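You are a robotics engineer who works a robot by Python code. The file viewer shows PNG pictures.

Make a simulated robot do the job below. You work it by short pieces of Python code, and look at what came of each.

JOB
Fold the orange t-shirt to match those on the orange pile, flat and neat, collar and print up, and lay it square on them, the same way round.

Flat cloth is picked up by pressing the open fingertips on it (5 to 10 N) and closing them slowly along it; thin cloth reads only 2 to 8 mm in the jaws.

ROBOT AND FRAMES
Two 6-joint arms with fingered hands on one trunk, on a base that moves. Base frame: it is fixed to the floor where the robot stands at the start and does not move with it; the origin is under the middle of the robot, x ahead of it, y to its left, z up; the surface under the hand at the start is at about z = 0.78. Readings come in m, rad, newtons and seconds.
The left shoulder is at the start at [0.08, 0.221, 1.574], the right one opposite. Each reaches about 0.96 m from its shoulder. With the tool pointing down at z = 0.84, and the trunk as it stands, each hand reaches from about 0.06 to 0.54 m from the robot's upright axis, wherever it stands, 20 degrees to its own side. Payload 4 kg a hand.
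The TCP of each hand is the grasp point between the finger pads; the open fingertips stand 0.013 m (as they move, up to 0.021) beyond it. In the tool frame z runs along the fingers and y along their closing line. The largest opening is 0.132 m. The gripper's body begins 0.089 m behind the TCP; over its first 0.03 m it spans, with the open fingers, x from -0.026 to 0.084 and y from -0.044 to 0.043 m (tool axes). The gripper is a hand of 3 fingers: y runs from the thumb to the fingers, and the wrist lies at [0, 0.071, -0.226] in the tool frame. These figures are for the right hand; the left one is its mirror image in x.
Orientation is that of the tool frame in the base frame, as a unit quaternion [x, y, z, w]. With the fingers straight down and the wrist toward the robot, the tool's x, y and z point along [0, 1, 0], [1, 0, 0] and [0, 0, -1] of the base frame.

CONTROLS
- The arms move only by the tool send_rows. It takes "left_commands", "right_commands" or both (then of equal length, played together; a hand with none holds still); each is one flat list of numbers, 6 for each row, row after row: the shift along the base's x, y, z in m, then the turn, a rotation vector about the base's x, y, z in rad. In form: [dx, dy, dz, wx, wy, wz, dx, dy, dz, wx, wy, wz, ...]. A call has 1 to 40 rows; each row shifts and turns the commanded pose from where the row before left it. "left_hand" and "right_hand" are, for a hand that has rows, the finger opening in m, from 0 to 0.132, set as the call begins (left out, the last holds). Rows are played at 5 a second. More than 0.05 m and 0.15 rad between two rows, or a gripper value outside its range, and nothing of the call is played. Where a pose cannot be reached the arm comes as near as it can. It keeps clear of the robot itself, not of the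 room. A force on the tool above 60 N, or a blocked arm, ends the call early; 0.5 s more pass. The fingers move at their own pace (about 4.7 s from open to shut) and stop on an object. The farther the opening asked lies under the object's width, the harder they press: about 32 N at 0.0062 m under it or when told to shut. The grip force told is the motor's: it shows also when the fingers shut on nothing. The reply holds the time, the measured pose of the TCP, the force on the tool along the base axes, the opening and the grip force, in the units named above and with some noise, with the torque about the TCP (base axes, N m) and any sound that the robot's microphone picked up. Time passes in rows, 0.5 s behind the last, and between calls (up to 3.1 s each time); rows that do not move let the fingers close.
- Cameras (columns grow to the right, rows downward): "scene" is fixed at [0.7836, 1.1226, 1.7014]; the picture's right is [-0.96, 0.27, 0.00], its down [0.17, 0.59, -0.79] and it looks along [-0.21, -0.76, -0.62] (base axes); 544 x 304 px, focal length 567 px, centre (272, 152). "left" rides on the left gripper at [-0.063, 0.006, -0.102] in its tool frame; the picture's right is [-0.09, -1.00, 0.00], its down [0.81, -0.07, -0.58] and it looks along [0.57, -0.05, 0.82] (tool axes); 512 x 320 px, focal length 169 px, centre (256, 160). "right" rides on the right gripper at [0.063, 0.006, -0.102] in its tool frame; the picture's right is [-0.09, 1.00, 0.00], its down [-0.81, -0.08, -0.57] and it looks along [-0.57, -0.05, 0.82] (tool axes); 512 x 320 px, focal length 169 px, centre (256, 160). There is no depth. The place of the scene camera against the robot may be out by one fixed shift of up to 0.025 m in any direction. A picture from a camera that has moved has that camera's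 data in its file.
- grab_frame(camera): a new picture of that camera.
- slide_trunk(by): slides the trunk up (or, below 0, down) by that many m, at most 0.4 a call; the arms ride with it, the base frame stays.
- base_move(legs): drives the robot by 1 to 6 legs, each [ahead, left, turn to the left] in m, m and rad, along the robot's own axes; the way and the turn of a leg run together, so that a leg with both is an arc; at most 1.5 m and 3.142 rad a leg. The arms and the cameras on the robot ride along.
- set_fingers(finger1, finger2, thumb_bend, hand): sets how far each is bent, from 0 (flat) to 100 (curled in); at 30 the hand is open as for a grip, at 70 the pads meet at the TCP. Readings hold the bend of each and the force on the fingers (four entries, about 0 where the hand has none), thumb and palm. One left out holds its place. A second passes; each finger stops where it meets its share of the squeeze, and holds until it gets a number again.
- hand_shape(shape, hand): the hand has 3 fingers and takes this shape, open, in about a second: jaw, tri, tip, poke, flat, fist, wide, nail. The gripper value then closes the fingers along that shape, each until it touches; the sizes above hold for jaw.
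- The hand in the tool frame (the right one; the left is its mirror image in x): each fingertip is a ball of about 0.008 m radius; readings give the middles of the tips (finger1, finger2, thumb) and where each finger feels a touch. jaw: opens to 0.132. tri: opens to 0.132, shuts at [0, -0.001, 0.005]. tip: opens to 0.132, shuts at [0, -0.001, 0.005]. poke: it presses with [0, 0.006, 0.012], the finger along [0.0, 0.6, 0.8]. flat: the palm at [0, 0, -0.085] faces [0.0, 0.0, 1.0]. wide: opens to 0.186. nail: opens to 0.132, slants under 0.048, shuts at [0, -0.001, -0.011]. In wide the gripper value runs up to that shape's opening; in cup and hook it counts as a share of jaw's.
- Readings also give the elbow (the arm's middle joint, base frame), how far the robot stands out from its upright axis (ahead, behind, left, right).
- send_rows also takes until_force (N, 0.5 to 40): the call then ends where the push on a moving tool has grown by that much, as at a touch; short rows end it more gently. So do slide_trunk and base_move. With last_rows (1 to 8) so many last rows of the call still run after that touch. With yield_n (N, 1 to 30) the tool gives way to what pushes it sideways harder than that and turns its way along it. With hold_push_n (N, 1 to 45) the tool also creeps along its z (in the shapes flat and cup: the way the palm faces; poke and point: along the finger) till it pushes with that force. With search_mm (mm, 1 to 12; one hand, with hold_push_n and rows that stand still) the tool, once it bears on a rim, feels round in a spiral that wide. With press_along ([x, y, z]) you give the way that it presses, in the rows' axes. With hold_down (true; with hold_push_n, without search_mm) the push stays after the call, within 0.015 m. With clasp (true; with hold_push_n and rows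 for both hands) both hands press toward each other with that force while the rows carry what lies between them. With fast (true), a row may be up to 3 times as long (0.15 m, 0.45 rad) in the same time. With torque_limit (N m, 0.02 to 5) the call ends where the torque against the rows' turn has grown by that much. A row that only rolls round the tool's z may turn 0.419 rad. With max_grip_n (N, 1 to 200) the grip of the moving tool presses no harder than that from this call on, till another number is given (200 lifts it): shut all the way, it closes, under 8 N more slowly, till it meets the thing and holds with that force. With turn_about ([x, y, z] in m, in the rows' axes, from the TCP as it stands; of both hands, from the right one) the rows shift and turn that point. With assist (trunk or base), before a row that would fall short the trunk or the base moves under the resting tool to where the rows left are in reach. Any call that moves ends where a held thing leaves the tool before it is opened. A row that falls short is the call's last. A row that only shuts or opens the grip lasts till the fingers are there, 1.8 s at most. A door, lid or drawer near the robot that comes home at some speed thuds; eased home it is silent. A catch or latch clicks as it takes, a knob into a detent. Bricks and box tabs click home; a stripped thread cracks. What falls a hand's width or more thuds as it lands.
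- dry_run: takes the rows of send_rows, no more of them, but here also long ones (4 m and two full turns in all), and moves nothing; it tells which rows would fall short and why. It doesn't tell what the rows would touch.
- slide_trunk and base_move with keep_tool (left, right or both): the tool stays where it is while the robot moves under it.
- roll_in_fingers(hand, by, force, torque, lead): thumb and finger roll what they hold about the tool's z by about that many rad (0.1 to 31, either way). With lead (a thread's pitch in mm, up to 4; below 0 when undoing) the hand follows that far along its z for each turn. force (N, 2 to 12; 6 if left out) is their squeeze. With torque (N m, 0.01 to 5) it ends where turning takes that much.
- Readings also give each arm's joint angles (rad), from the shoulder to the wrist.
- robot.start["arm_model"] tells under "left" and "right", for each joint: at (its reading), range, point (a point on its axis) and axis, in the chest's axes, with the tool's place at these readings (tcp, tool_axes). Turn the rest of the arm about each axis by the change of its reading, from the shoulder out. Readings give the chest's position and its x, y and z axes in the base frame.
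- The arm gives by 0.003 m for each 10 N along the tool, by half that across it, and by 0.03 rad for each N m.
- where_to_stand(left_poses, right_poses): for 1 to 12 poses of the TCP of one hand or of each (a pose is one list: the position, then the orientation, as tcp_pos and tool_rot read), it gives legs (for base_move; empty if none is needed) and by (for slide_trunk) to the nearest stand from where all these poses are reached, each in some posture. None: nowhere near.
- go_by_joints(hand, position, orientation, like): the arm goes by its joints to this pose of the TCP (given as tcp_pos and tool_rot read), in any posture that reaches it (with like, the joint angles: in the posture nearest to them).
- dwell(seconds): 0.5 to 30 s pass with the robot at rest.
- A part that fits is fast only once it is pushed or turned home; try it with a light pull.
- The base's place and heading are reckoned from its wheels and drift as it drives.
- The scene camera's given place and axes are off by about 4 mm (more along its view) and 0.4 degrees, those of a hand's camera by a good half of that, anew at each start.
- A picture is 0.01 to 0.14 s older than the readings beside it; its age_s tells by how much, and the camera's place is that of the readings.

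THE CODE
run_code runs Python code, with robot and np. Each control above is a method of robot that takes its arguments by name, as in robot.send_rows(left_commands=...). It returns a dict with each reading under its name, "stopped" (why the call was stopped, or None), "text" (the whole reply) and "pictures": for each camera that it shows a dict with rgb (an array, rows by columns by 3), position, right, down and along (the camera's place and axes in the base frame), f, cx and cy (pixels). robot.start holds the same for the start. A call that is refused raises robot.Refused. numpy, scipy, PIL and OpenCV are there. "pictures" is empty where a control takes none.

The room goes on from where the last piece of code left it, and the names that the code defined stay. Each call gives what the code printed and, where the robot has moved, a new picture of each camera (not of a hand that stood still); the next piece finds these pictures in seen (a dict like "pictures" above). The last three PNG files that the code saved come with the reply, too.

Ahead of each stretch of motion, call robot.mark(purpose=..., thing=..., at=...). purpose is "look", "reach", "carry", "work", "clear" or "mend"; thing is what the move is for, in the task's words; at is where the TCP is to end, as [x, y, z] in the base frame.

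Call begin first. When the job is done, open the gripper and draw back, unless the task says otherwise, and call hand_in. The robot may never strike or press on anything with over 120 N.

Request:
begin()

```text
The code runs in /workdir/runs/start0.
clock: 0.0
left_tcp_pos: [0.4426, 0.5935, 0.9773]
left_tool_rot: [0.707, 0.707, -0.001, 0.001]
left_contact_force: [0.0, 0.0, 0.0]
left_wrist_torque: [0.0, 0.0, 0.0]
left_width: 0.1318
left_grasp_force: 0.0
left_shape: jaw
left_bend: [30.0, 30.0, 30.0]
left_finger forces: [0.1, 0.0, 0.0, 0.0, 0.0, 0.0]
left_fingertips: [[-0.0122, 0.0735, 0.0051], [0.0118, 0.0742, 0.0049], [0.0009, -0.0748, 0.0045]]
left_joint angles: [0.714, 0.562, 0.0, 0.909, -0.476, -1.988, -0.794]
left_elbow: [0.255, 0.373, 1.277]
right_tcp_pos: [0.6131, -0.2952, 0.9781]
right_tool_rot: [0.706, 0.708, -0.001, -0.001]
right_contact_force: [0.0, 0.0, 0.0]
right_wrist_torque: [0.0, 0.0, 0.0]
right_width: 0.1318
right_grasp_force: 0.0
right_shape: jaw
right_bend: [30.0, 30.0, 30.0]
right_finger forces: [0.0, 0.0, 0.0, 0.1, 0.1, 0.1]
right_fingertips: [[0.012, 0.074, 0.0055], [-0.0124, 0.0735, 0.0045], [-0.0006, -0.0753, 0.0038]]
right_joint angles: [0.124, 0.744, 0.0, 0.586, -0.089, -2.021, -0.136]
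right_elbow: [0.36, -0.256, 1.324]
trunk travel left (down, up): [-0.827, 0.013]
robot x, y, heading: [-0.0033, -0.0032, -0.002]
stands out: [0.74, 0.29, 0.65, 0.34]
chest position: [0.005, 0.0012, 1.574]
chest axes: [[1.0, 0.0, -0.0032], [0.0, 1.0, -0.0008], [0.0032, 0.0008, 1.0]]
at 0 s; pictures: scene, right, left
```

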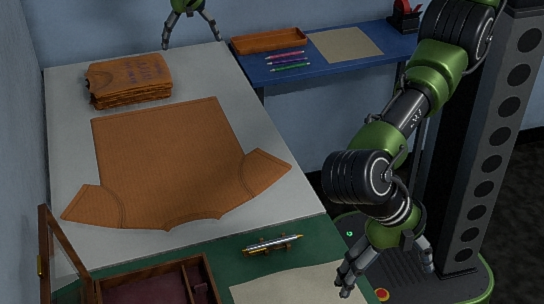

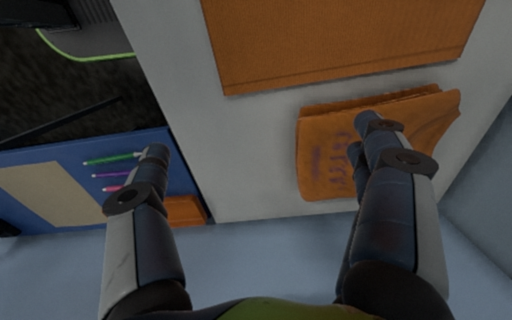

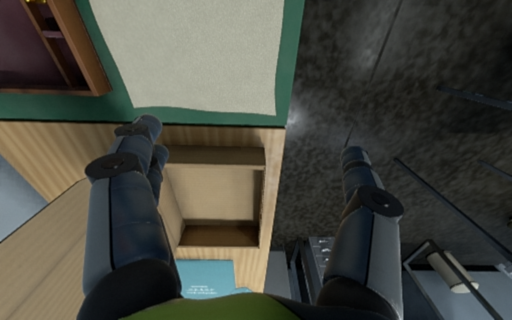

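```python
from PIL import Image
import json
st=robot.start
print(st.keys())
for k,v in st['pictures'].items():
    print(k,{a:(b if a!='rgb' else b.shape) for a,b in v.items()})
def save(img,name,s=3,box=None):
    im=Image.fromarray(img)
    if box: im=im.crop(box)
    im=im.resize((int(im.width*s),int(im.height*s)),Image.BICUBIC)
    im.save(name)
P0=st['pictures']
save(P0['scene']['rgb'],'s.png',4,(20,20,340,290))
save(P0['scene']['rgb'],'s2.png',10,(70,40,190,125))
save(P0['right']['rgb'],'r.png',3)
print(st['arm_model'])
```

```text
dict_keys(['stopped', 'text', 'clock', 'left_tcp_pos', 'left_tool_rot', 'left_contact_force', 'left_wrist_torque', 'left_width', 'left_grasp_force', 'left_shape', 'left_bend', 'left_finger forces', 'left_fingertips', 'left_joint angles', 'left_elbow', 'right_tcp_pos', 'right_tool_rot', 'right_contact_force', 'right_wrist_torque', 'right_width', 'right_grasp_force', 'right_shape', 'right_bend', 'right_finger forces', 'right_fingertips', 'right_joint angles', 'right_elbow', 'trunk travel left (down, up)', 'robot x, y, heading', 'stands out', 'chest position', 'chest axes', 'pictures', 'arm_model'])
scene {'position': array([0.7836, 1.1226, 1.7014]), 'right': array([-0.9633,  0.2683,  0.    ]), 'down': array([ 0.1656,  0.5947, -0.7867]), 'along': array([-0.2111, -0.7578, -0.6174]), 'f': 567.3, 'cx': 272.0, 'cy': 152.0, 'age_s': 0.125, 'rgb': (304, 544, 3)}
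right {'position': array([ 0.6195, -0.2324,  1.0813]), 'right': array([ 9.958e-01, -9.200e-02, -8.000e-04]), 'down': array([-0.0748, -0.8145,  0.5753]), 'along': array([-0.0536, -0.5728, -0.818 ]), 'f': 169.2, 'cx': 256.0, 'cy': 160.0, 'age_s': 0.116, 'rgb': (320, 512, 3)}
left {'position': array([0.449 , 0.5308, 1.0792]), 'right': array([-9.957e-01, -9.170e-02,  2.000e-04]), 'down': array([-0.075 ,  0.8159,  0.5733]), 'along': array([-0.0528,  0.5709, -0.8193]), 'f': 169.2, 'cx': 256.0, 'cy': 160.0, 'age_s': 0.111, 'rgb': (320, 512, 3)}
{'left': {'at': [0.71367, 0.56165, 0.0, 0.90949, -0.47665, -1.98863, -0.79395], 'range': [[-1.8675, 1.8675], [-1.15192, 2.16421], [0.0, 0.0], [0.03491, 2.56563], [-2.86234, 2.86234], [-2.00713, 2.00713], [-3.00197, 3.00197]], 'point': [[0.0747, 0.2195, 0.1042], [0.075, 0.2196, 0.0005], [0.1206, 0.2589, -0.0945], [0.2512, 0.3716, -0.296], [0.3308, 0.4404, -0.3443], [0.5058, 0.5919, -0.3668], [0.4612, 0.5919, -0.4207]], 'axis': [[-0.0032, -0.0008, 1.0], [0.6546, -0.756, 0.0015], [0.0, 0.0, 0.0], [0.6546, -0.756, 0.0015], [-0.7525, -0.6514, 0.0967], [0.5485, -0.7013, -0.4553], [0.6385, -0.0003, 0.7697]], 'slides': [False, False, False, False, False, False, False], 'tcp': [0.4364, 0.592, -0.5928], 'tool_axes': [[0.0005, 1.0, 0.0], [1.0, -0.0005, 0.0056], [0.0056, 0.0, -1.0]]}, 'right': {'at': [0.12479, 0.74368, 0.0, 0.58695, -0.08884, -2.02196, -0.13631], 'range': [[-1.8675, 1.8675], [-1.15192, 2.16421], [0.0, 0.0], [0.03491, 2.56563], [-2.86234, 2.86234], [-2.00713, 2.00713], [-3.00197, 3.00197]], 'point': [[0.0747, -0.2221, 0.1038], [0.075, -0.2221, 0.0002], [0.1509, -0.2315, -0.0824], [0.3554, -0.2569, -0.2492], [0.4522, -0.269, -0.3118], [0.6765, -0.2971, -0.3664], [0.6317, -0.297, -0.4202]], 'axis': [[0.0032, 0.0008, -1.0], [-0.1244, -0.9922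, -0.0012], [0.0, 0.0, 0.0], [-0.1244, -0.9922, -0.0012], [0.9645, -0.1207, -0.2348], [-0.1033, -0.991, 0.085], [-0.6391, 0.0006, -0.7691]], 'slides': [False, False, False, False, False, False, False], 'tcp': [0.6069, -0.2967, -0.5923], 'tool_axes': [[-0.0012, 1.0, 0.0018], [1.0, 0.0012, 0.0048], [0.0048, 0.0018, -1.0]]}}
at 0 s; pictures: s.png, s2.png, r.png
```

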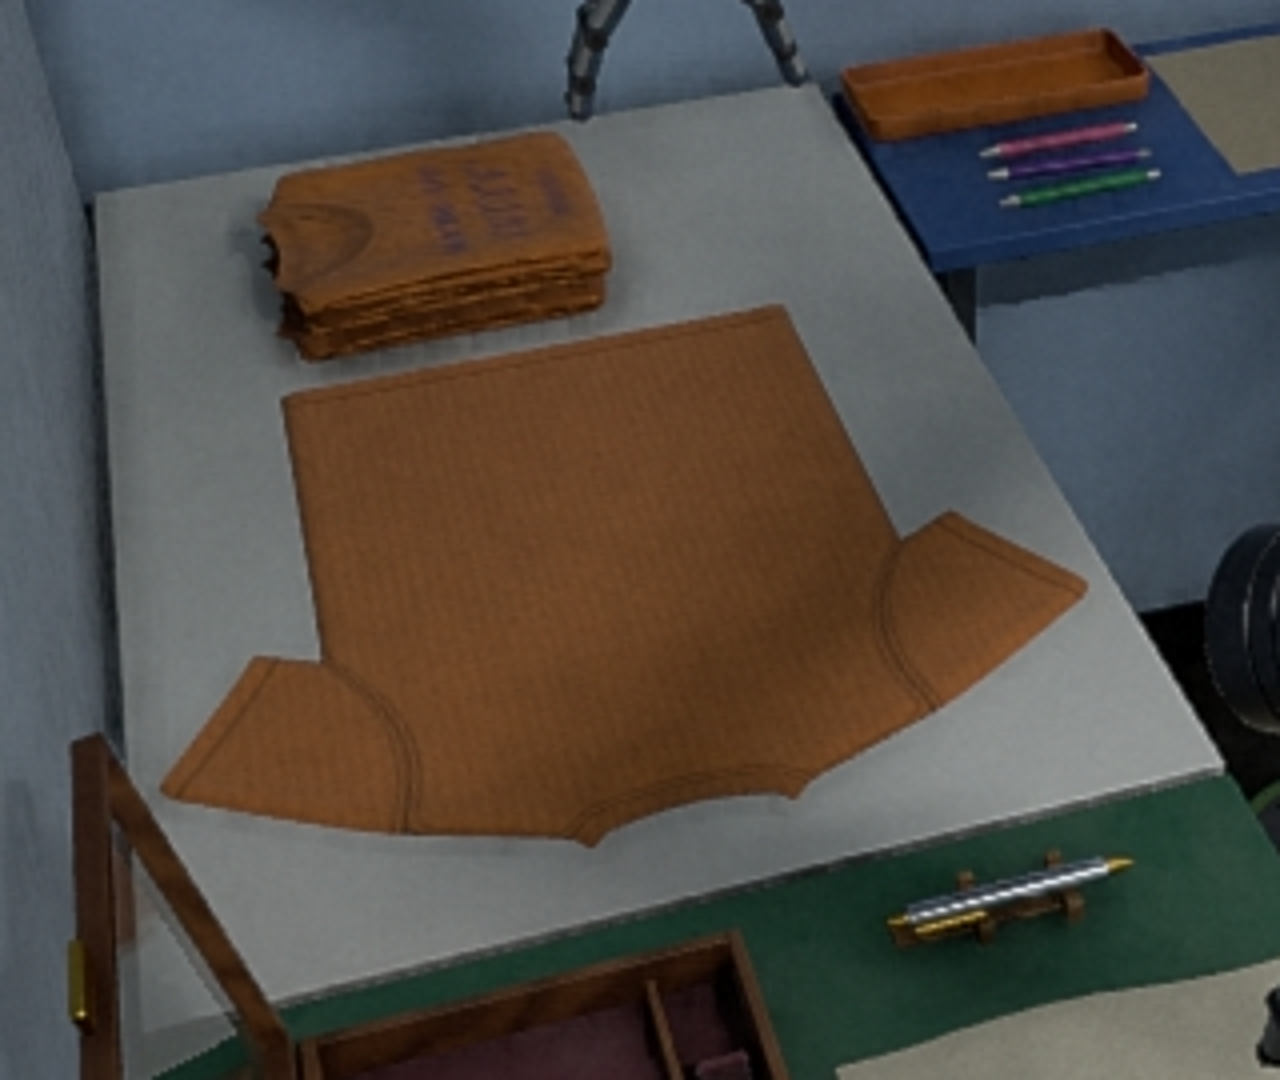

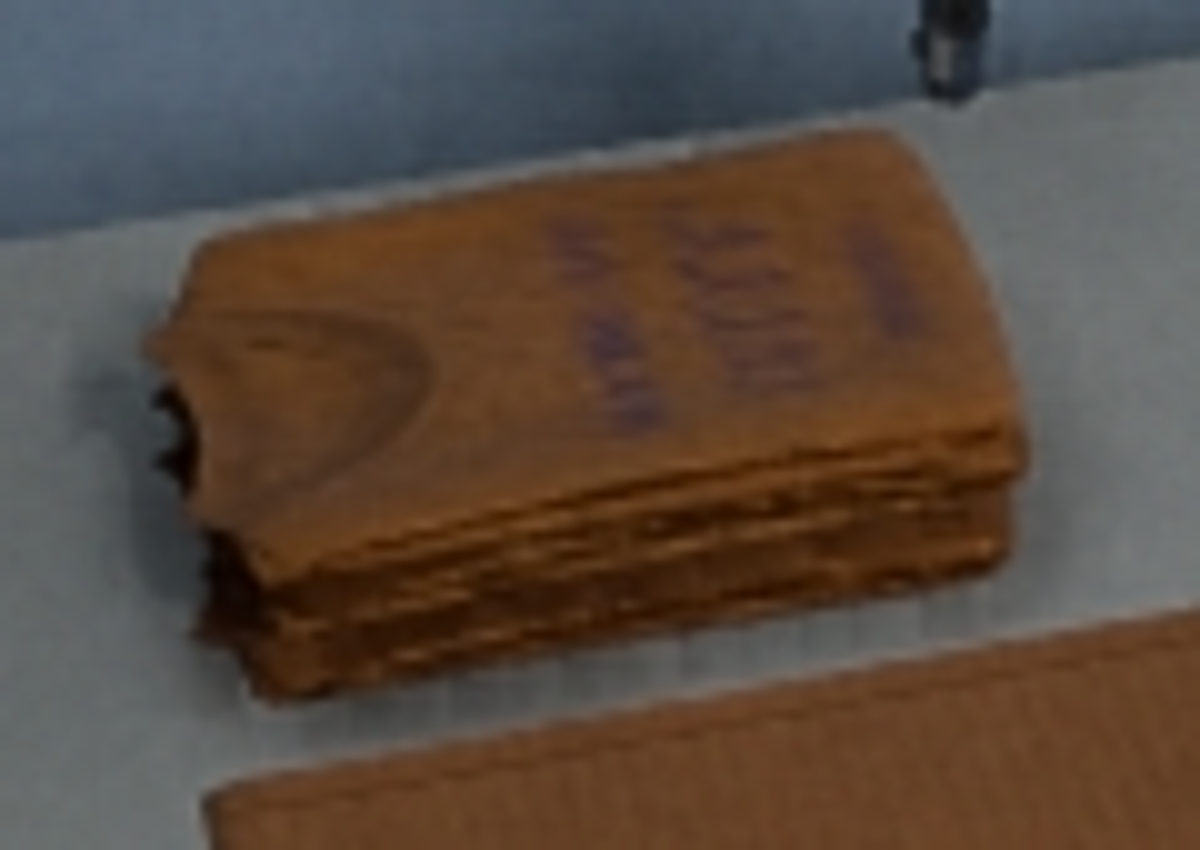

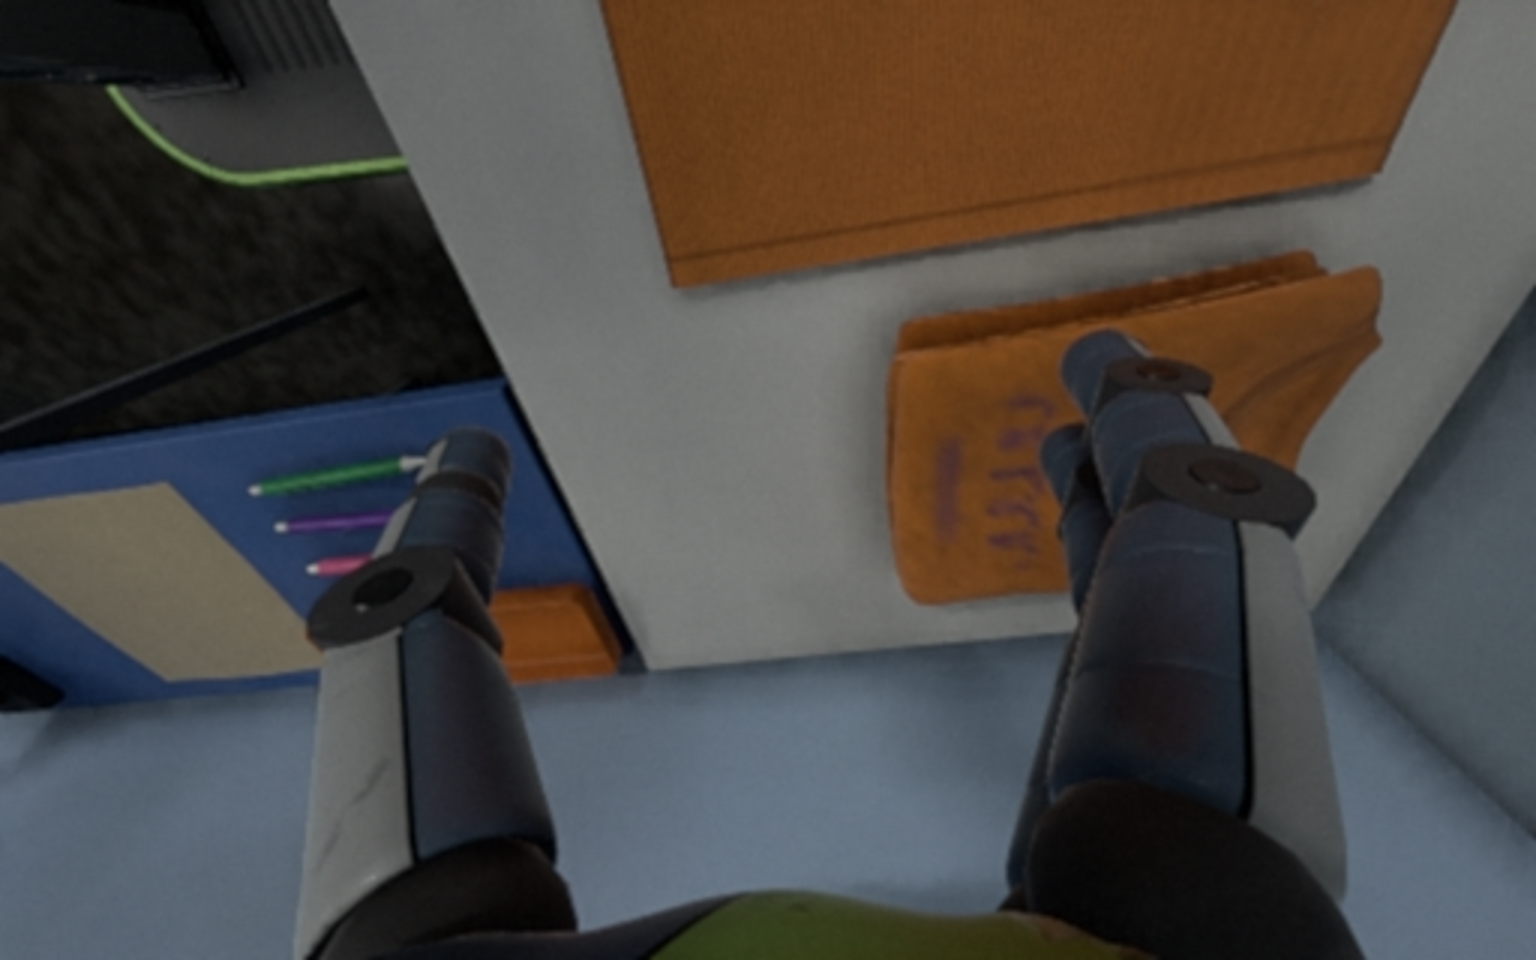

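```python
import cv2
from PIL import ImageDraw
def ray(c,u,v):
    return c['along']+c['right']*(u-c['cx'])/c['f']+c['down']*(v-c['cy'])/c['f']
def bp(c,u,v,z=0.78):
    d=ray(c,u,v); t=(z-c['position'][2])/d[2]; return c['position']+t*d
def proj(c,p):
    q=np.asarray(p,float)-c['position']
    w=q@c['along']
    return np.stack([c['cx']+c['f']*(q@c['right'])/w, c['cy']+c['f']*(q@c['down'])/w],-1)
def ortho(c,z=0.78,xr=(0.25,1.15),yr=(-0.65,0.55),s=1000,name=None,grid=True,gain=1.4,step=0.05):
    # picture: up=+x, left=+y
    W=int((yr[1]-yr[0])*s);H=int((xr[1]-xr[0])*s)
    ys=yr[1]-np.arange(W)/s; xs=xr[1]-np.arange(H)/s
    X,Y=np.meshgrid(xs,ys,indexing='ij')
    p=np.stack([X,Y,np.full_like(X,z)],-1)
    uv=proj(c,p).astype(np.float32)
    w=(p-c['position'])@c['along']
    uv[w<0.01]=-100
    im=cv2.remap(c['rgb'],uv[...,0]-0.5,uv[...,1]-0.5,cv2.INTER_CUBIC)
    im=np.clip(im*float(gain),0,255).astype(np.uint8)
    I=Image.fromarray(im); 
    if grid:
        d=ImageDraw.Draw(I,'RGBA')
        for x in np.arange(np.ceil(xr[0]/step-1e-6)*step,xr[1],step):
            r=(xr[1]-x)*s; d.line([0,r,W,r],fill=(255,255,255,50)); d.text((2,r),f'{x:.2f}',fill=(255,255,0))
        for y in np.arange(np.ceil(yr[0]/step-1e-6)*step,yr[1],step):
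            r=(yr[1]-y)*s; d.line([r,0,r,H],fill=(255,255,255,50)); d.text((r+1,2),f'{y:.2f}',fill=(255,255,0))
    if name: I.save(name)
    return im
ortho(P0['scene'],name='o1.png');
ortho(P0['right'],name='o2.png');
ortho(P0['left'],name='o3.png',xr=(0.2,1.1),yr=(0.1,1.0));
```

```text
at 0 s; pictures: o1.png, o2.png, o3.png
```

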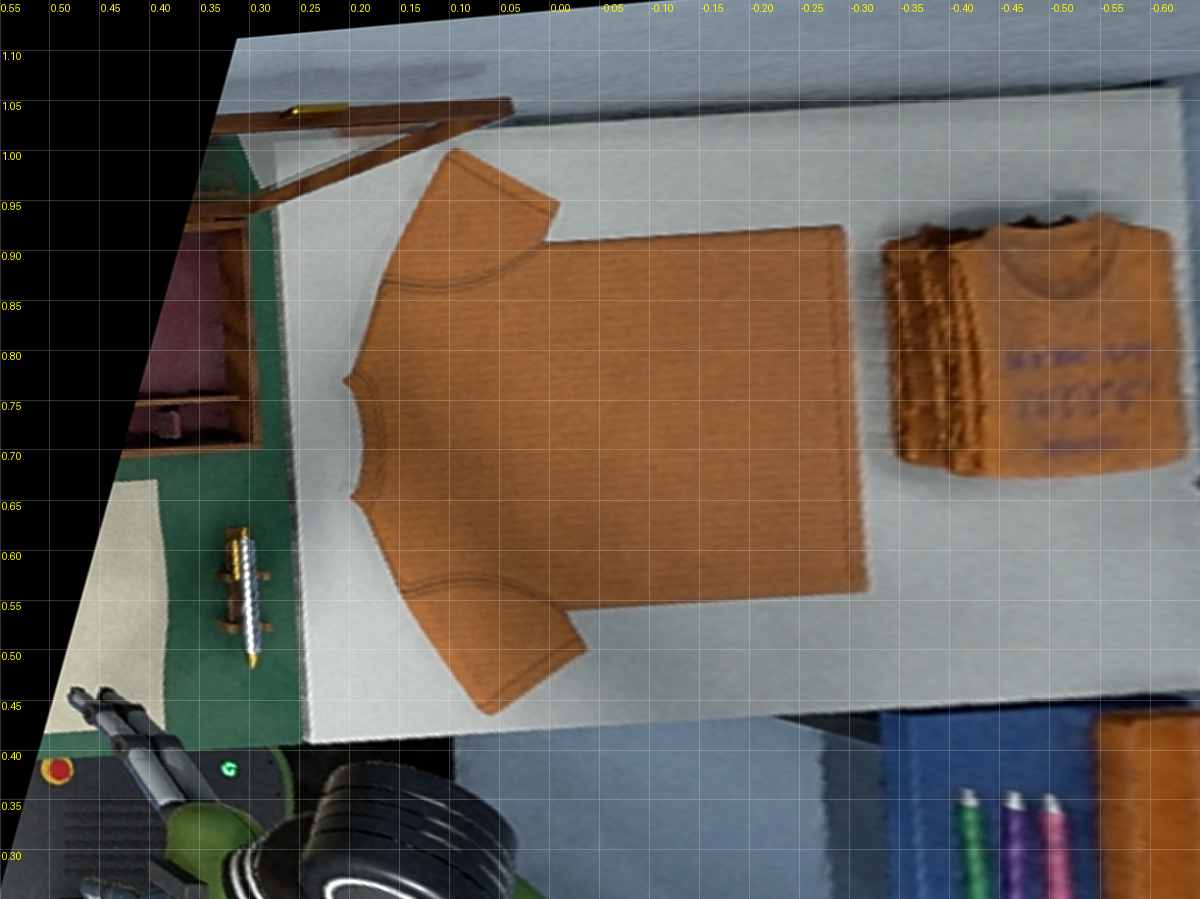

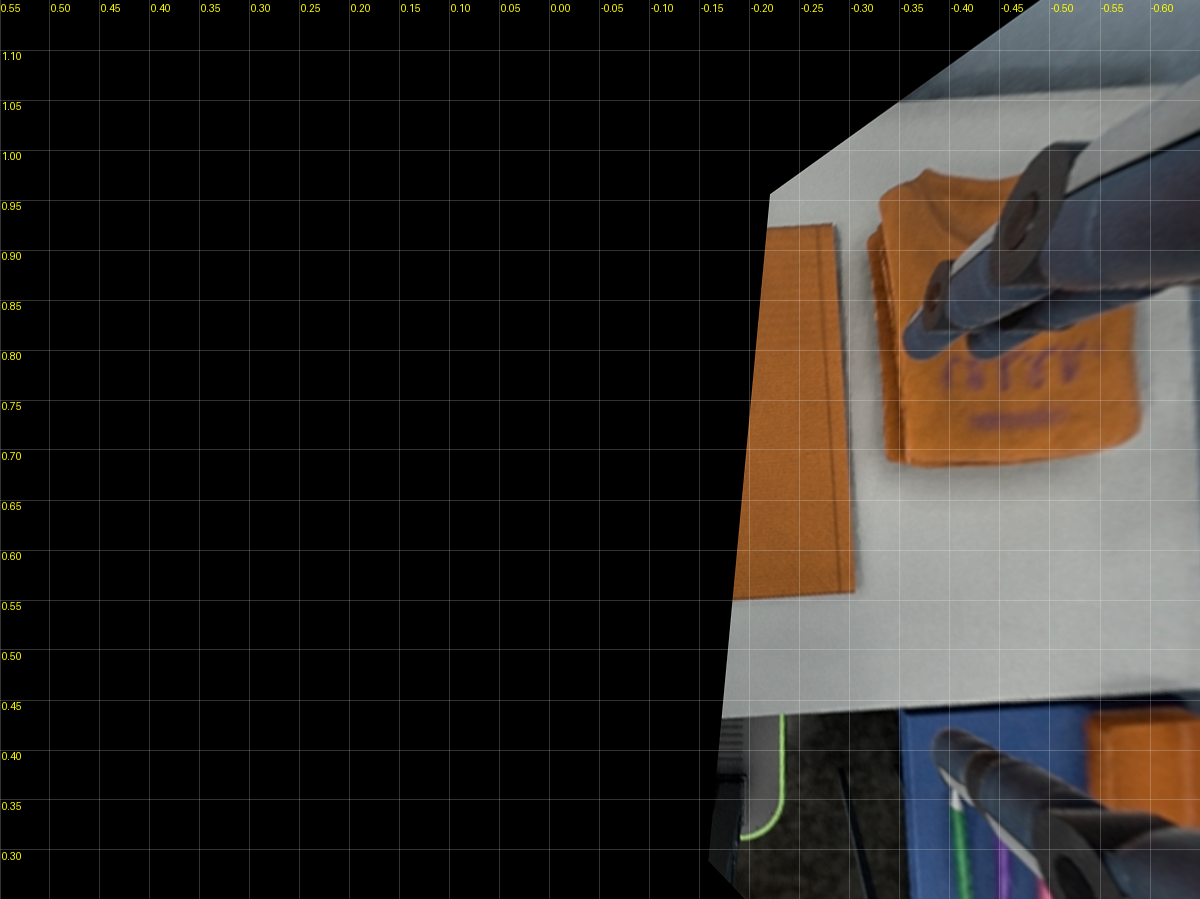

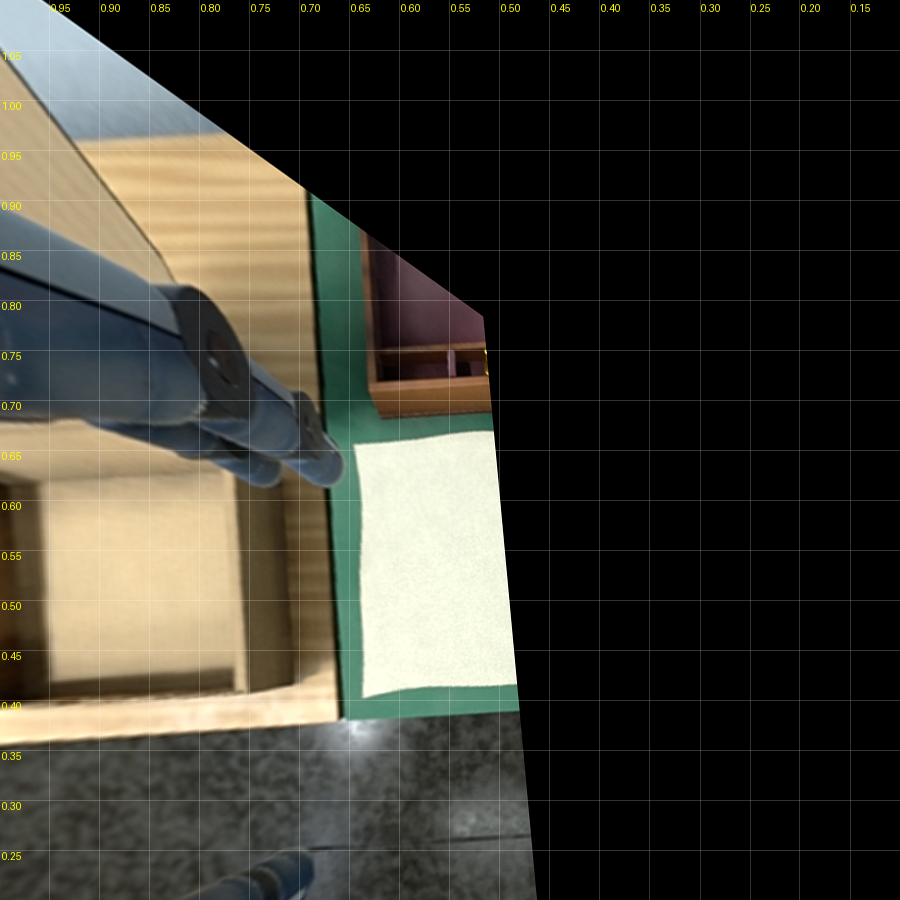

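```python
def avg(cam,n=8):
    acc=None
    for i in range(n):
        r=robot.grab_frame(camera=cam); c=r['pictures'][cam]
        acc=c['rgb'].astype(float) if acc is None else acc+c['rgb']
    c=dict(c); c['rgb']=np.clip(acc/n+0.5,0,255).astype(np.uint8); c['clock']=r.get('clock'); return c
S0=avg('scene'); R0=avg('right')
print(S0['clock'])
def zoom(c,box,s,name,gain=1.5,step=10,pts=None):
    im=np.clip(c['rgb']*float(gain),0,255).astype(np.uint8)
    I=Image.fromarray(im).crop(box); I=I.resize((I.width*s,I.height*s),Image.BICUBIC)
    d=ImageDraw.Draw(I,'RGBA')
    if step:
        for u in range((box[0]//step+1)*step,box[2],step):
            d.line([(u-box[0])*s,0,(u-box[0])*s,I.height],fill=(255,255,255,45)); d.text(((u-box[0])*s+2,2),str(u),fill=(255,255,0))
        for v in range((box[1]//step+1)*step,box[3],step):
            d.line([0,(v-box[1])*s,I.width,(v-box[1])*s],fill=(255,255,255,45)); d.text((2,(v-box[1])*s+2),str(v),fill=(255,255,0))
    if pts is not None:
        for p in pts:
            u,v=proj(c,p); x=(u-box[0])*s;y=(v-box[1])*s
            d.ellipse([x-3,y-3,x+3,y+3],fill=(0,255,0))
    I.save(name)
zoom(S0,(70,40,190,125),11,'a.png')
zoom(R0,(280,70,480,215),7,'b.png')
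zoom(S0,(280,0,544,304),4,'c.png',gain=2,step=20)
```

```text
None
at 0 s; pictures: a.png, b.png, c.png
```

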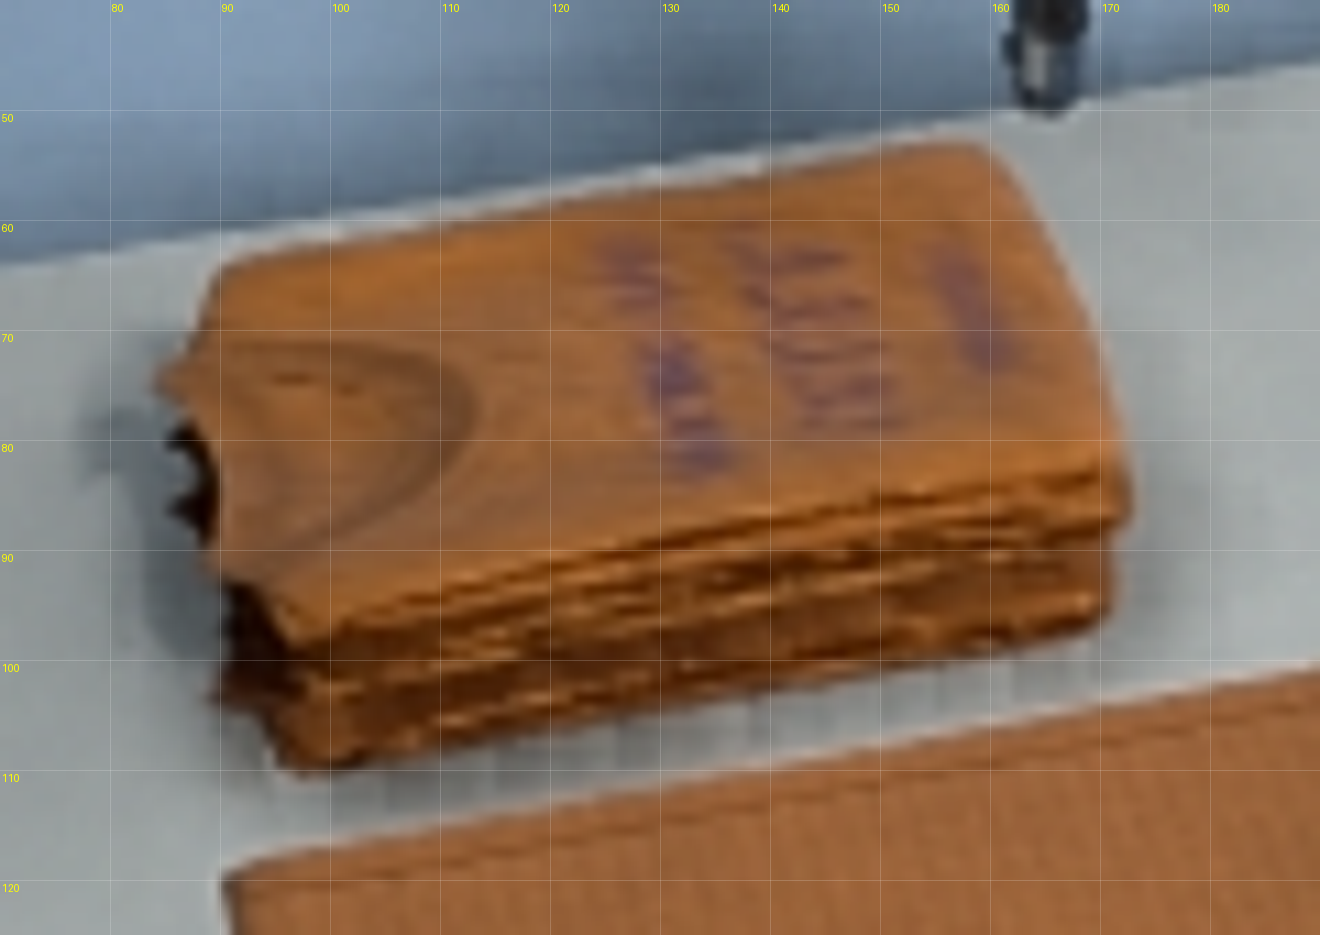

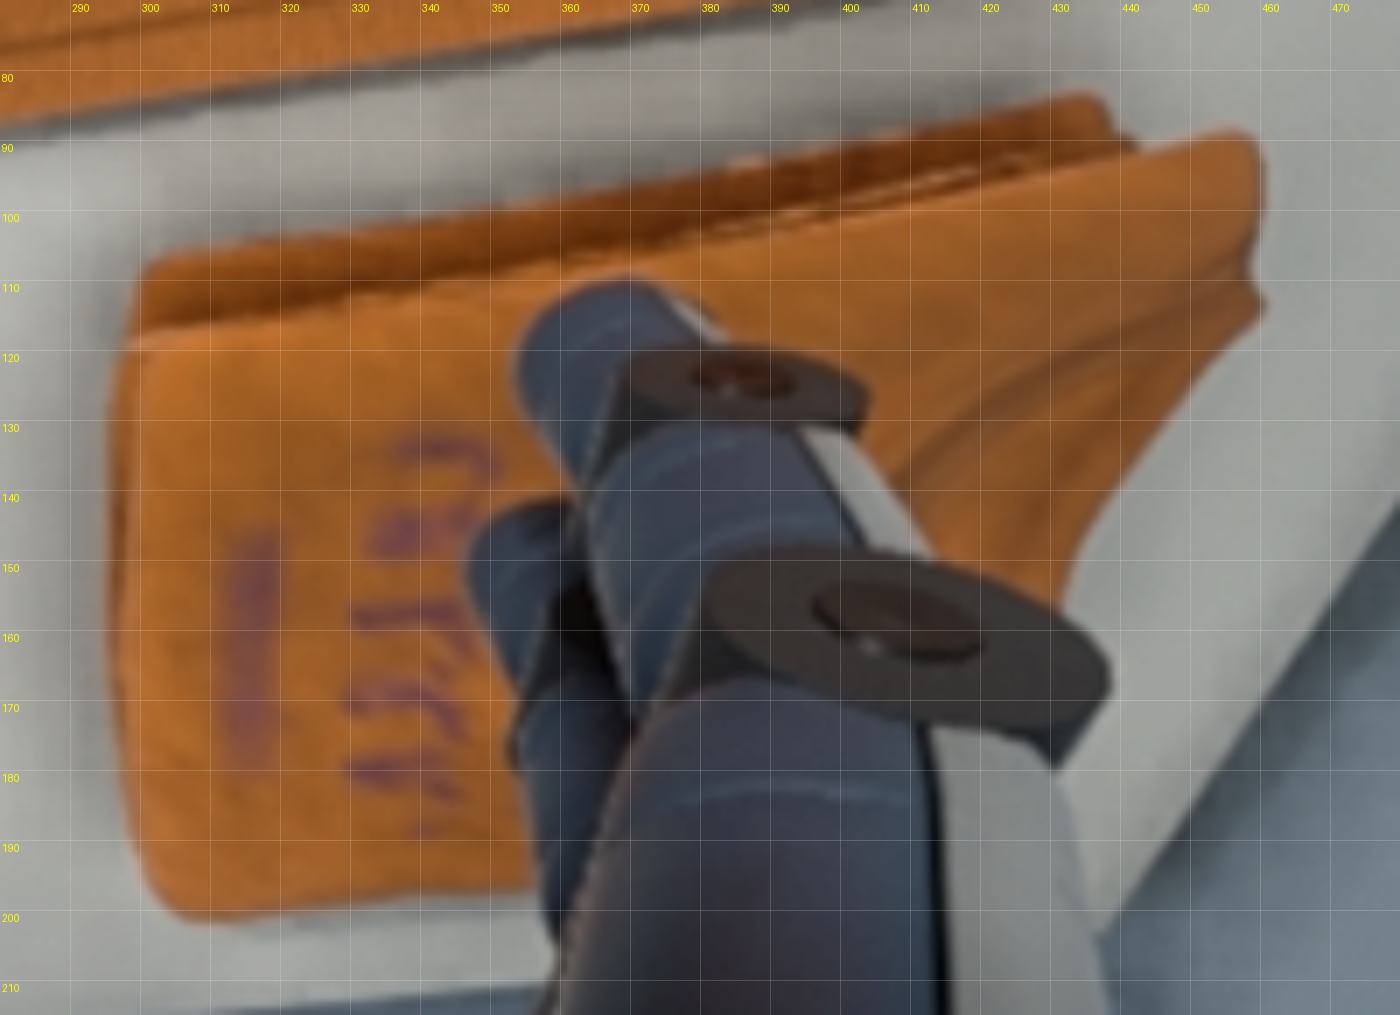

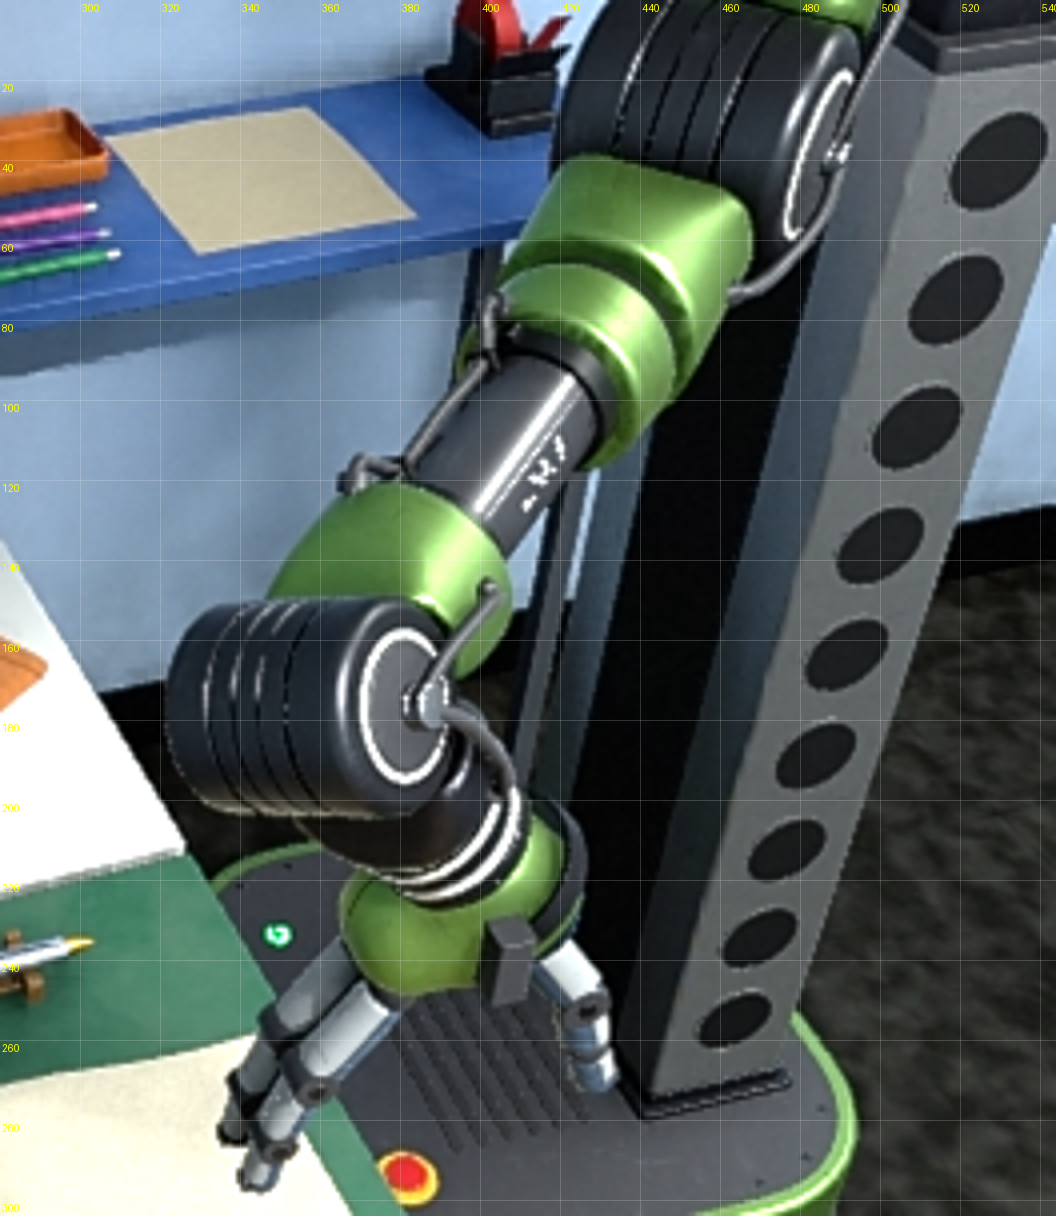

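```python
from scipy.spatial.transform import Rotation as Rot
from scipy.optimize import least_squares
np.set_printoptions(precision=4,suppress=True,linewidth=150)
def tips(r,h):
    R=Rot.from_quat(r[h+'_tool_rot']); return np.array(r[h+'_tcp_pos'])+R.apply(np.array(r[h+'_fingertips']))
for h in ('left','right'):
    print(h,tips(st,h),proj(S0,tips(st,h)))
zoom(S0,(320,240,450,304),10,'a.png',pts=tips(st,'left'))
zoom(S0,(150,0,240,60),12,'b.png',pts=tips(st,'right'))
zoom(S0,(40,85,310,245),6,'c.png')
```

```text
left [[0.5161 0.5813 0.9722]
 [0.5168 0.6053 0.9724]
 [0.3678 0.5944 0.9728]] [[341.5761 280.337 ]
 [346.6425 291.9876]
 [428.5517 267.0497]]
right [[ 0.687  -0.283   0.9724]
 [ 0.6866 -0.3074  0.9734]
 [ 0.5378 -0.296   0.9745]] [[167.0414  49.1587]
 [166.015   44.7354]
 [220.2179  39.4854]]
at 0 s; pictures: a.png, b.png, c.png
```

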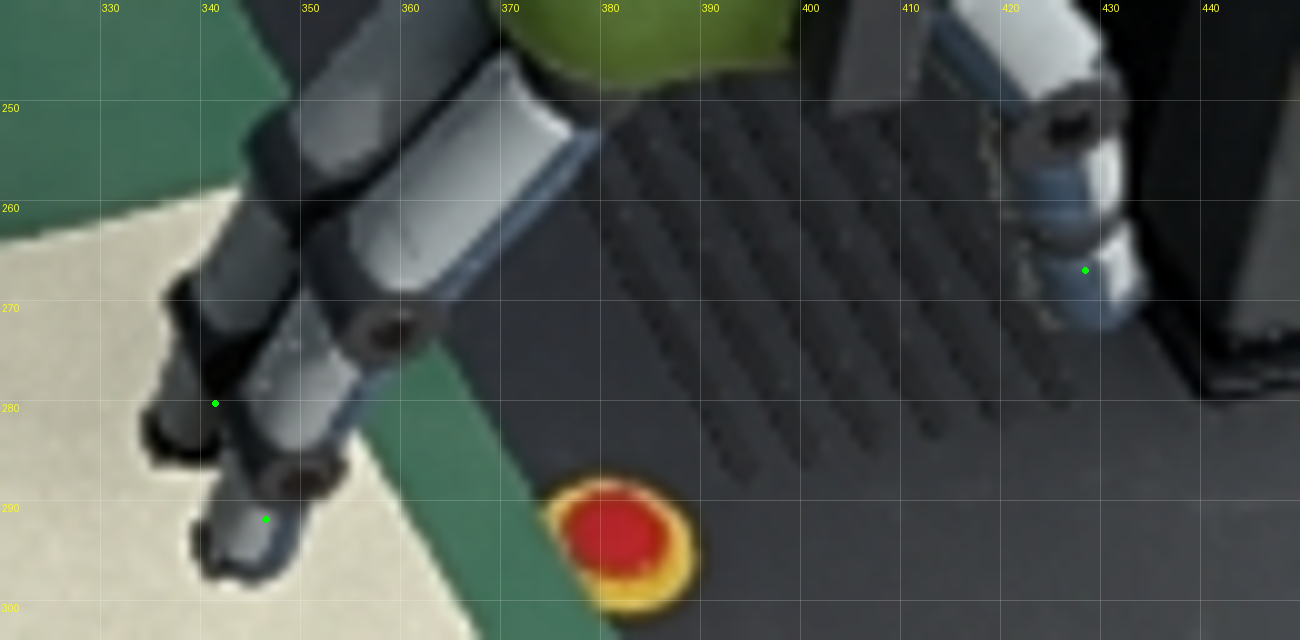

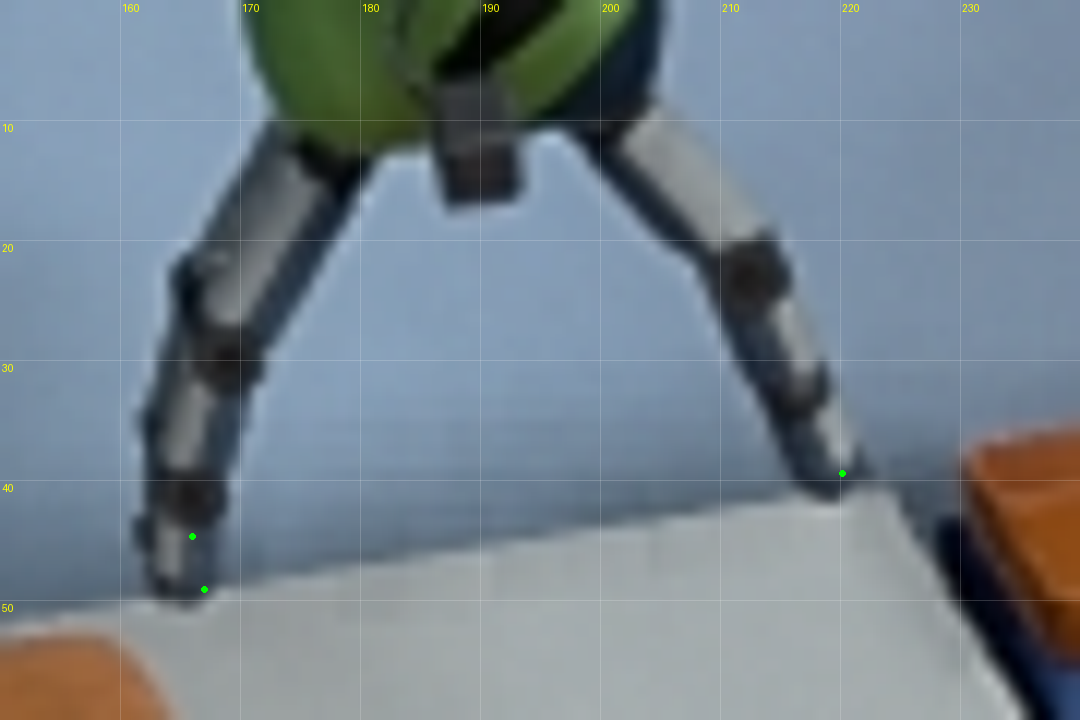

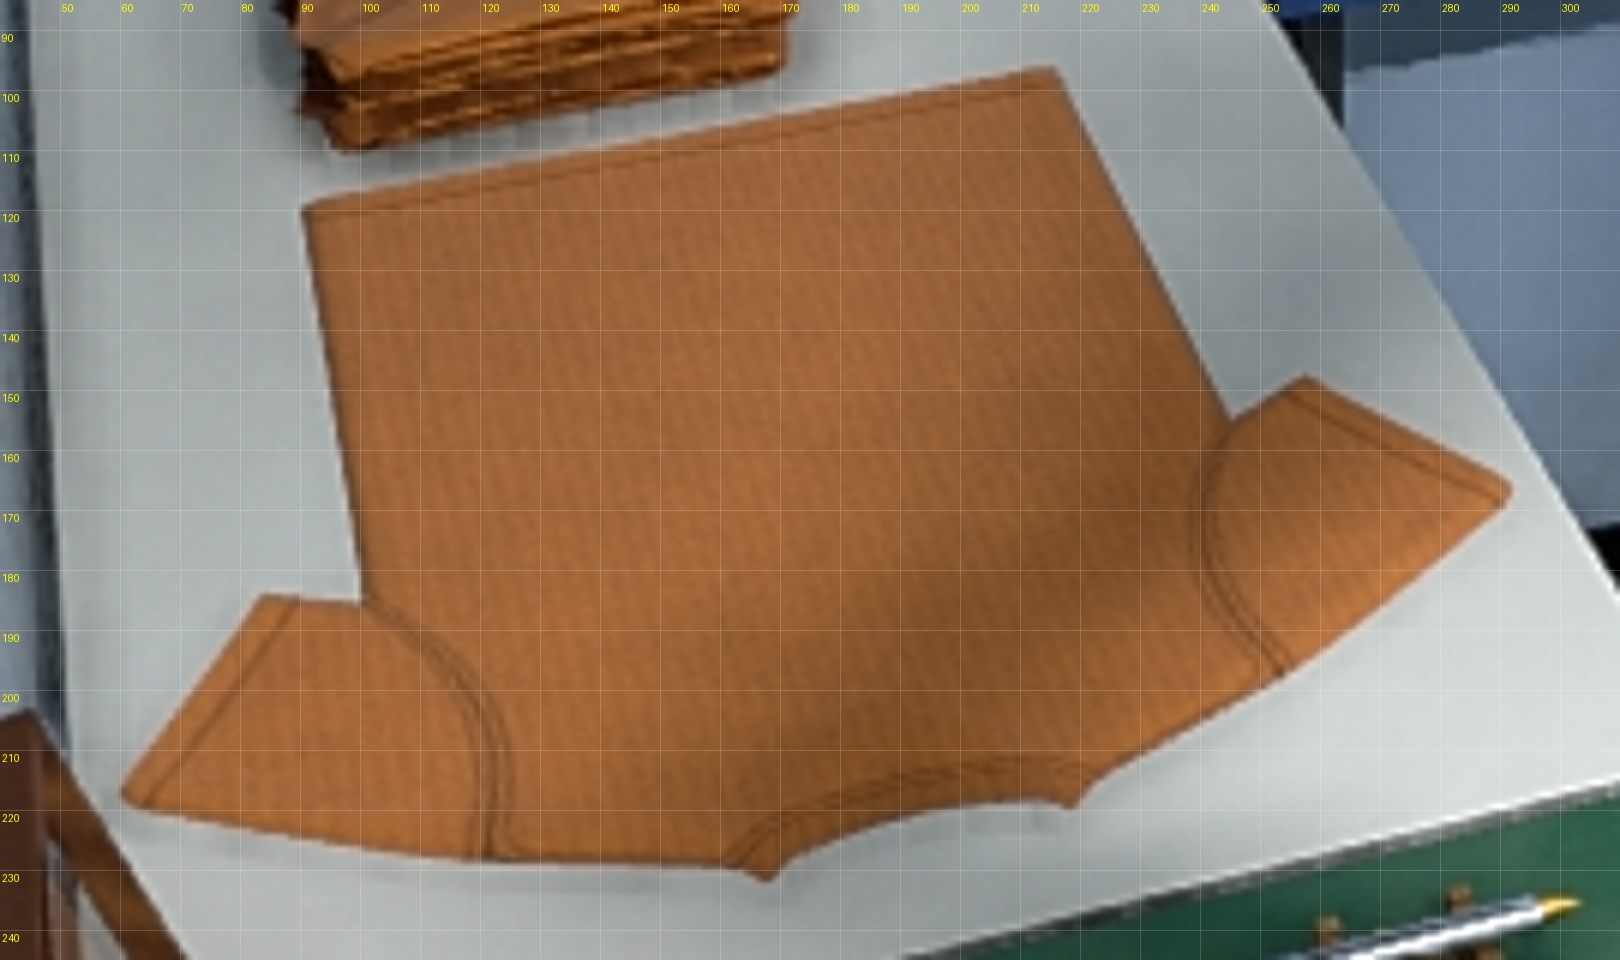

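```python
def corr(c,p):
    c=dict(c); R=Rot.from_rotvec(p[3:6])
    c['position']=c['position']+p[:3]
    for k in('right','down','along'): c[k]=R.apply(c[k])
    return c
TL=tips(st,'left');TR=tips(st,'right')
known=[(TL[0],(339.5,281.3)),(TL[1],(344.8,293.2)),(TL[2],(428.6,267.8)),(TR[0],(165.2,47.3)),(TR[2],(218.8,38.8))]
# table-level features seen by both scene and right cameras
pairs=[((215.8,95.6),(224.3,96.3)),((90.0,118.8),(460.5,57.7)),((223.5,40.7),(216.3,223.3))]
def res(p):
    c=corr(S0,p); o=[]
    for X,uv in known: o+=list(proj(c,X)-uv)
    for a,b in pairs: o+=list(proj(c,bp(R0,*b,z=p[6]))-a)
    o+=list(p[:3]/0.012)+list(p[3:6]/0.005)+[(p[6]-0.78)/0.005]
    return o
sol=least_squares(res,[0,0,0,0,0,0,0.78]);print(sol.x,np.round(sol.fun,2))
PC=sol.x
Sc=corr(S0,PC)
sh={'hemN':(215.8,95.6),'hemF':(90,118.8),'pitN':(245.2,155),'pitF':(100.5,185.6),'slvNlo':(257.5,147.3),'slvNtip':(292.6,166.5),'slvFlo':(83.5,183.6),'slvFtip':(59.5,218),'shN':(253.3,198.3),'shF':(120,228.6),'colN':(219,220),'colF':(168,232.2),'neck':(193,220.3)}
SH={k:bp(Sc,*v,z=0.782) for k,v in sh.items()}
for k in SH: print(k,SH[k])
def tri(c1,a,c2,b):
    d1=ray(c1,*a);d2=ray(c2,*b)
    t=np.linalg.lstsq(np.stack([d1,-d2],1),c2['position']-c1['position'],rcond=None)[0]
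    p1=c1['position']+t[0]*d1;p2=c2['position']+t[1]*d2
    return (p1+p2)/2,np.linalg.norm(p1-p2)
for n,a,b in [('top near-left',(171,81),(299,119)),('top far-left',(96.5,97),(458.5,89.5)),('top near-right',(159,53),(303,201)),('collar tip L',(88.5,91),(461,114)),('print3',(158,68),(316,163)),('bot near-left',(170.5,96),(301,107.5)),('bot far-left',(95.5,110),(437,83.5))]:
    print(n,*tri(Sc,a,R0,b))
```

```text
[-0.007  -0.005  -0.0065 -0.0001 -0.0003  0.0025  0.7856] [ 0.46 -0.11  0.21 -0.21 -0.63  0.11  0.6   0.79  0.54 -0.36 -0.28  0.5  -0.56  0.12 -0.42 -0.8  -0.59 -0.42 -0.54 -0.02 -0.05  0.51  1.11]
hemN [ 0.5567 -0.3113  0.782 ]
hemF [ 0.9214 -0.2863  0.782 ]
pitN [ 0.5377 -0.0102  0.782 ]
pitF [0.9032 0.0127 0.782 ]
slvNlo [ 0.499  -0.0333  0.782 ]
slvNtip [0.4331 0.0672 0.782 ]
slvFlo [ 0.9429 -0.0059  0.782 ]
slvFtip [0.997  0.1017 0.782 ]
shN [0.5571 0.1551 0.782 ]
shF [0.8667 0.1722 0.782 ]
colN [0.6492 0.2044 0.782 ]
colF [0.7652 0.2116 0.782 ]
neck [0.706  0.1897 0.782 ]
top near-left [ 0.678  -0.3353  0.8371] 0.0061387756755681986
top far-left [ 0.8932 -0.3128  0.8335] 3.073289797299225e-05
top near-right [ 0.6944 -0.5224  0.8344] 0.0008789037429304815
collar tip L [ 0.9142 -0.3485  0.8357] 0.0010770608488547366
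print3 [ 0.7087 -0.4174  0.8404] 0.0006404248788344661
bot near-left [ 0.6881 -0.3333  0.7894] 0.0001231531670750557
bot far-left [ 0.9035 -0.3149  0.7894] 0.0017430669821616954
at 0 s; pictures: none, as the robot has not moved
```

```python
ortho(Sc,z=0.837,xr=(0.62,1.0),yr=(-0.6,-0.25),s=2500,name='a.png',step=0.02);
ortho(R0,z=0.837,xr=(0.62,1.0),yr=(-0.6,-0.25),s=2500,name='b.png',step=0.02);
SH={k:bp(Sc,*v,z=0.785) for k,v in sh.items()}
mids=np.array([(SH[a]+SH[b])/2 for a,b in [('hemN','hemF'),('pitN','pitF'),('slvNlo','slvFlo'),('slvNtip','slvFtip'),('shN','shF'),('colN','colF')]])
print(mids)
O=mids[0].copy(); 
k=np.polyfit(mids[:,1],mids[:,0],1); ang=np.arctan(-k[0]); print(np.degrees(ang))
eU=np.array([np.cos(ang),np.sin(ang),0]); eV=np.array([-np.sin(ang),np.cos(ang),0])
for k in SH: print(k,SH[k],round((SH[k]-O)@eU,4),round((SH[k]-O)@eV,4))
# table and room
for n,uv in {'tabNL':(326,213),'tabNR':(223.5,40.7),'tabFR':(43.5,68),'blue':(253,86)}.items(): print(n,bp(Sc,*uv))
for z in (0.2,0.25,0.3):
    print(z,bp(Sc,333,221,z),bp(Sc,360,211,z),bp(Sc,494,280,z),bp(Sc,441,279,z),bp(R0,80,60,z),bp(R0,37,29,z))
```

```text
[[ 0.7392 -0.2942  0.785 ]
 [ 0.7207  0.0049  0.785 ]
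 [ 0.7211 -0.0159  0.785 ]
 [ 0.7153  0.0878  0.785 ]
 [ 0.7121  0.1668  0.785 ]
 [ 0.7074  0.211   0.785 ]]
3.4907762135700904
hemN [ 0.5574 -0.3067  0.785 ] -0.1822 -0.0014
hemF [ 0.9209 -0.2817  0.785 ] 0.1822 0.0014
pitN [ 0.5385 -0.0065  0.785 ] -0.1828 0.2994
pitF [0.9028 0.0163 0.785 ] 0.1823 0.3
slvNlo [ 0.4999 -0.0296  0.785 ] -0.2227 0.2787
slvNtip [0.4343 0.0706 0.785 ] -0.2821 0.3827
slvFlo [ 0.9423 -0.0022  0.785 ] 0.2206 0.2791
slvFtip [0.9963 0.1051 0.785 ] 0.281 0.3828
shN [0.5578 0.1583 0.785 ] -0.1534 0.4627
shF [0.8664 0.1753 0.785 ] 0.1556 0.4609
colN [0.6496 0.2074 0.785 ] -0.0588 0.5061
colF [0.7652 0.2146 0.785 ] 0.057 0.5063
neck [0.7063 0.1927 0.785 ] -0.0032 0.488
tabNL [0.4076 0.2455 0.78  ]
tabNR [ 0.4627 -0.6566  0.78  ]
tabFR [ 1.0596 -0.6246  0.78  ]
blue [ 0.4358 -0.3379  0.78  ]
0.2 [ 0.163  -0.2606  0.2   ] [ 0.0465 -0.2833  0.2   ] [-0.2561  0.1396  0.2   ] [-0.0888  0.0891  0.2   ] [-0.1765 -0.2291  0.2   ] [-0.2773 -0.1089  0.2   ]
0.25 [ 0.1835 -0.2145  0.25  ] [ 0.071  -0.2365  0.25  ] [-0.2216  0.1723  0.25  ] [-0.0599  0.1235  0.25  ] [-0.1314 -0.2293  0.25  ] [-0.2264 -0.1159  0.25  ]
0.3 [ 0.204  -0.1685  0.3   ] [ 0.0954 -0.1896  0.3   ] [-0.187  0.205  0.3  ] [-0.031   0.1579  0.3   ] [-0.0862 -0.2295  0.3   ] [-0.1755 -0.1229  0.3   ]
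at 0 s; pictures: a.png, b.png
```

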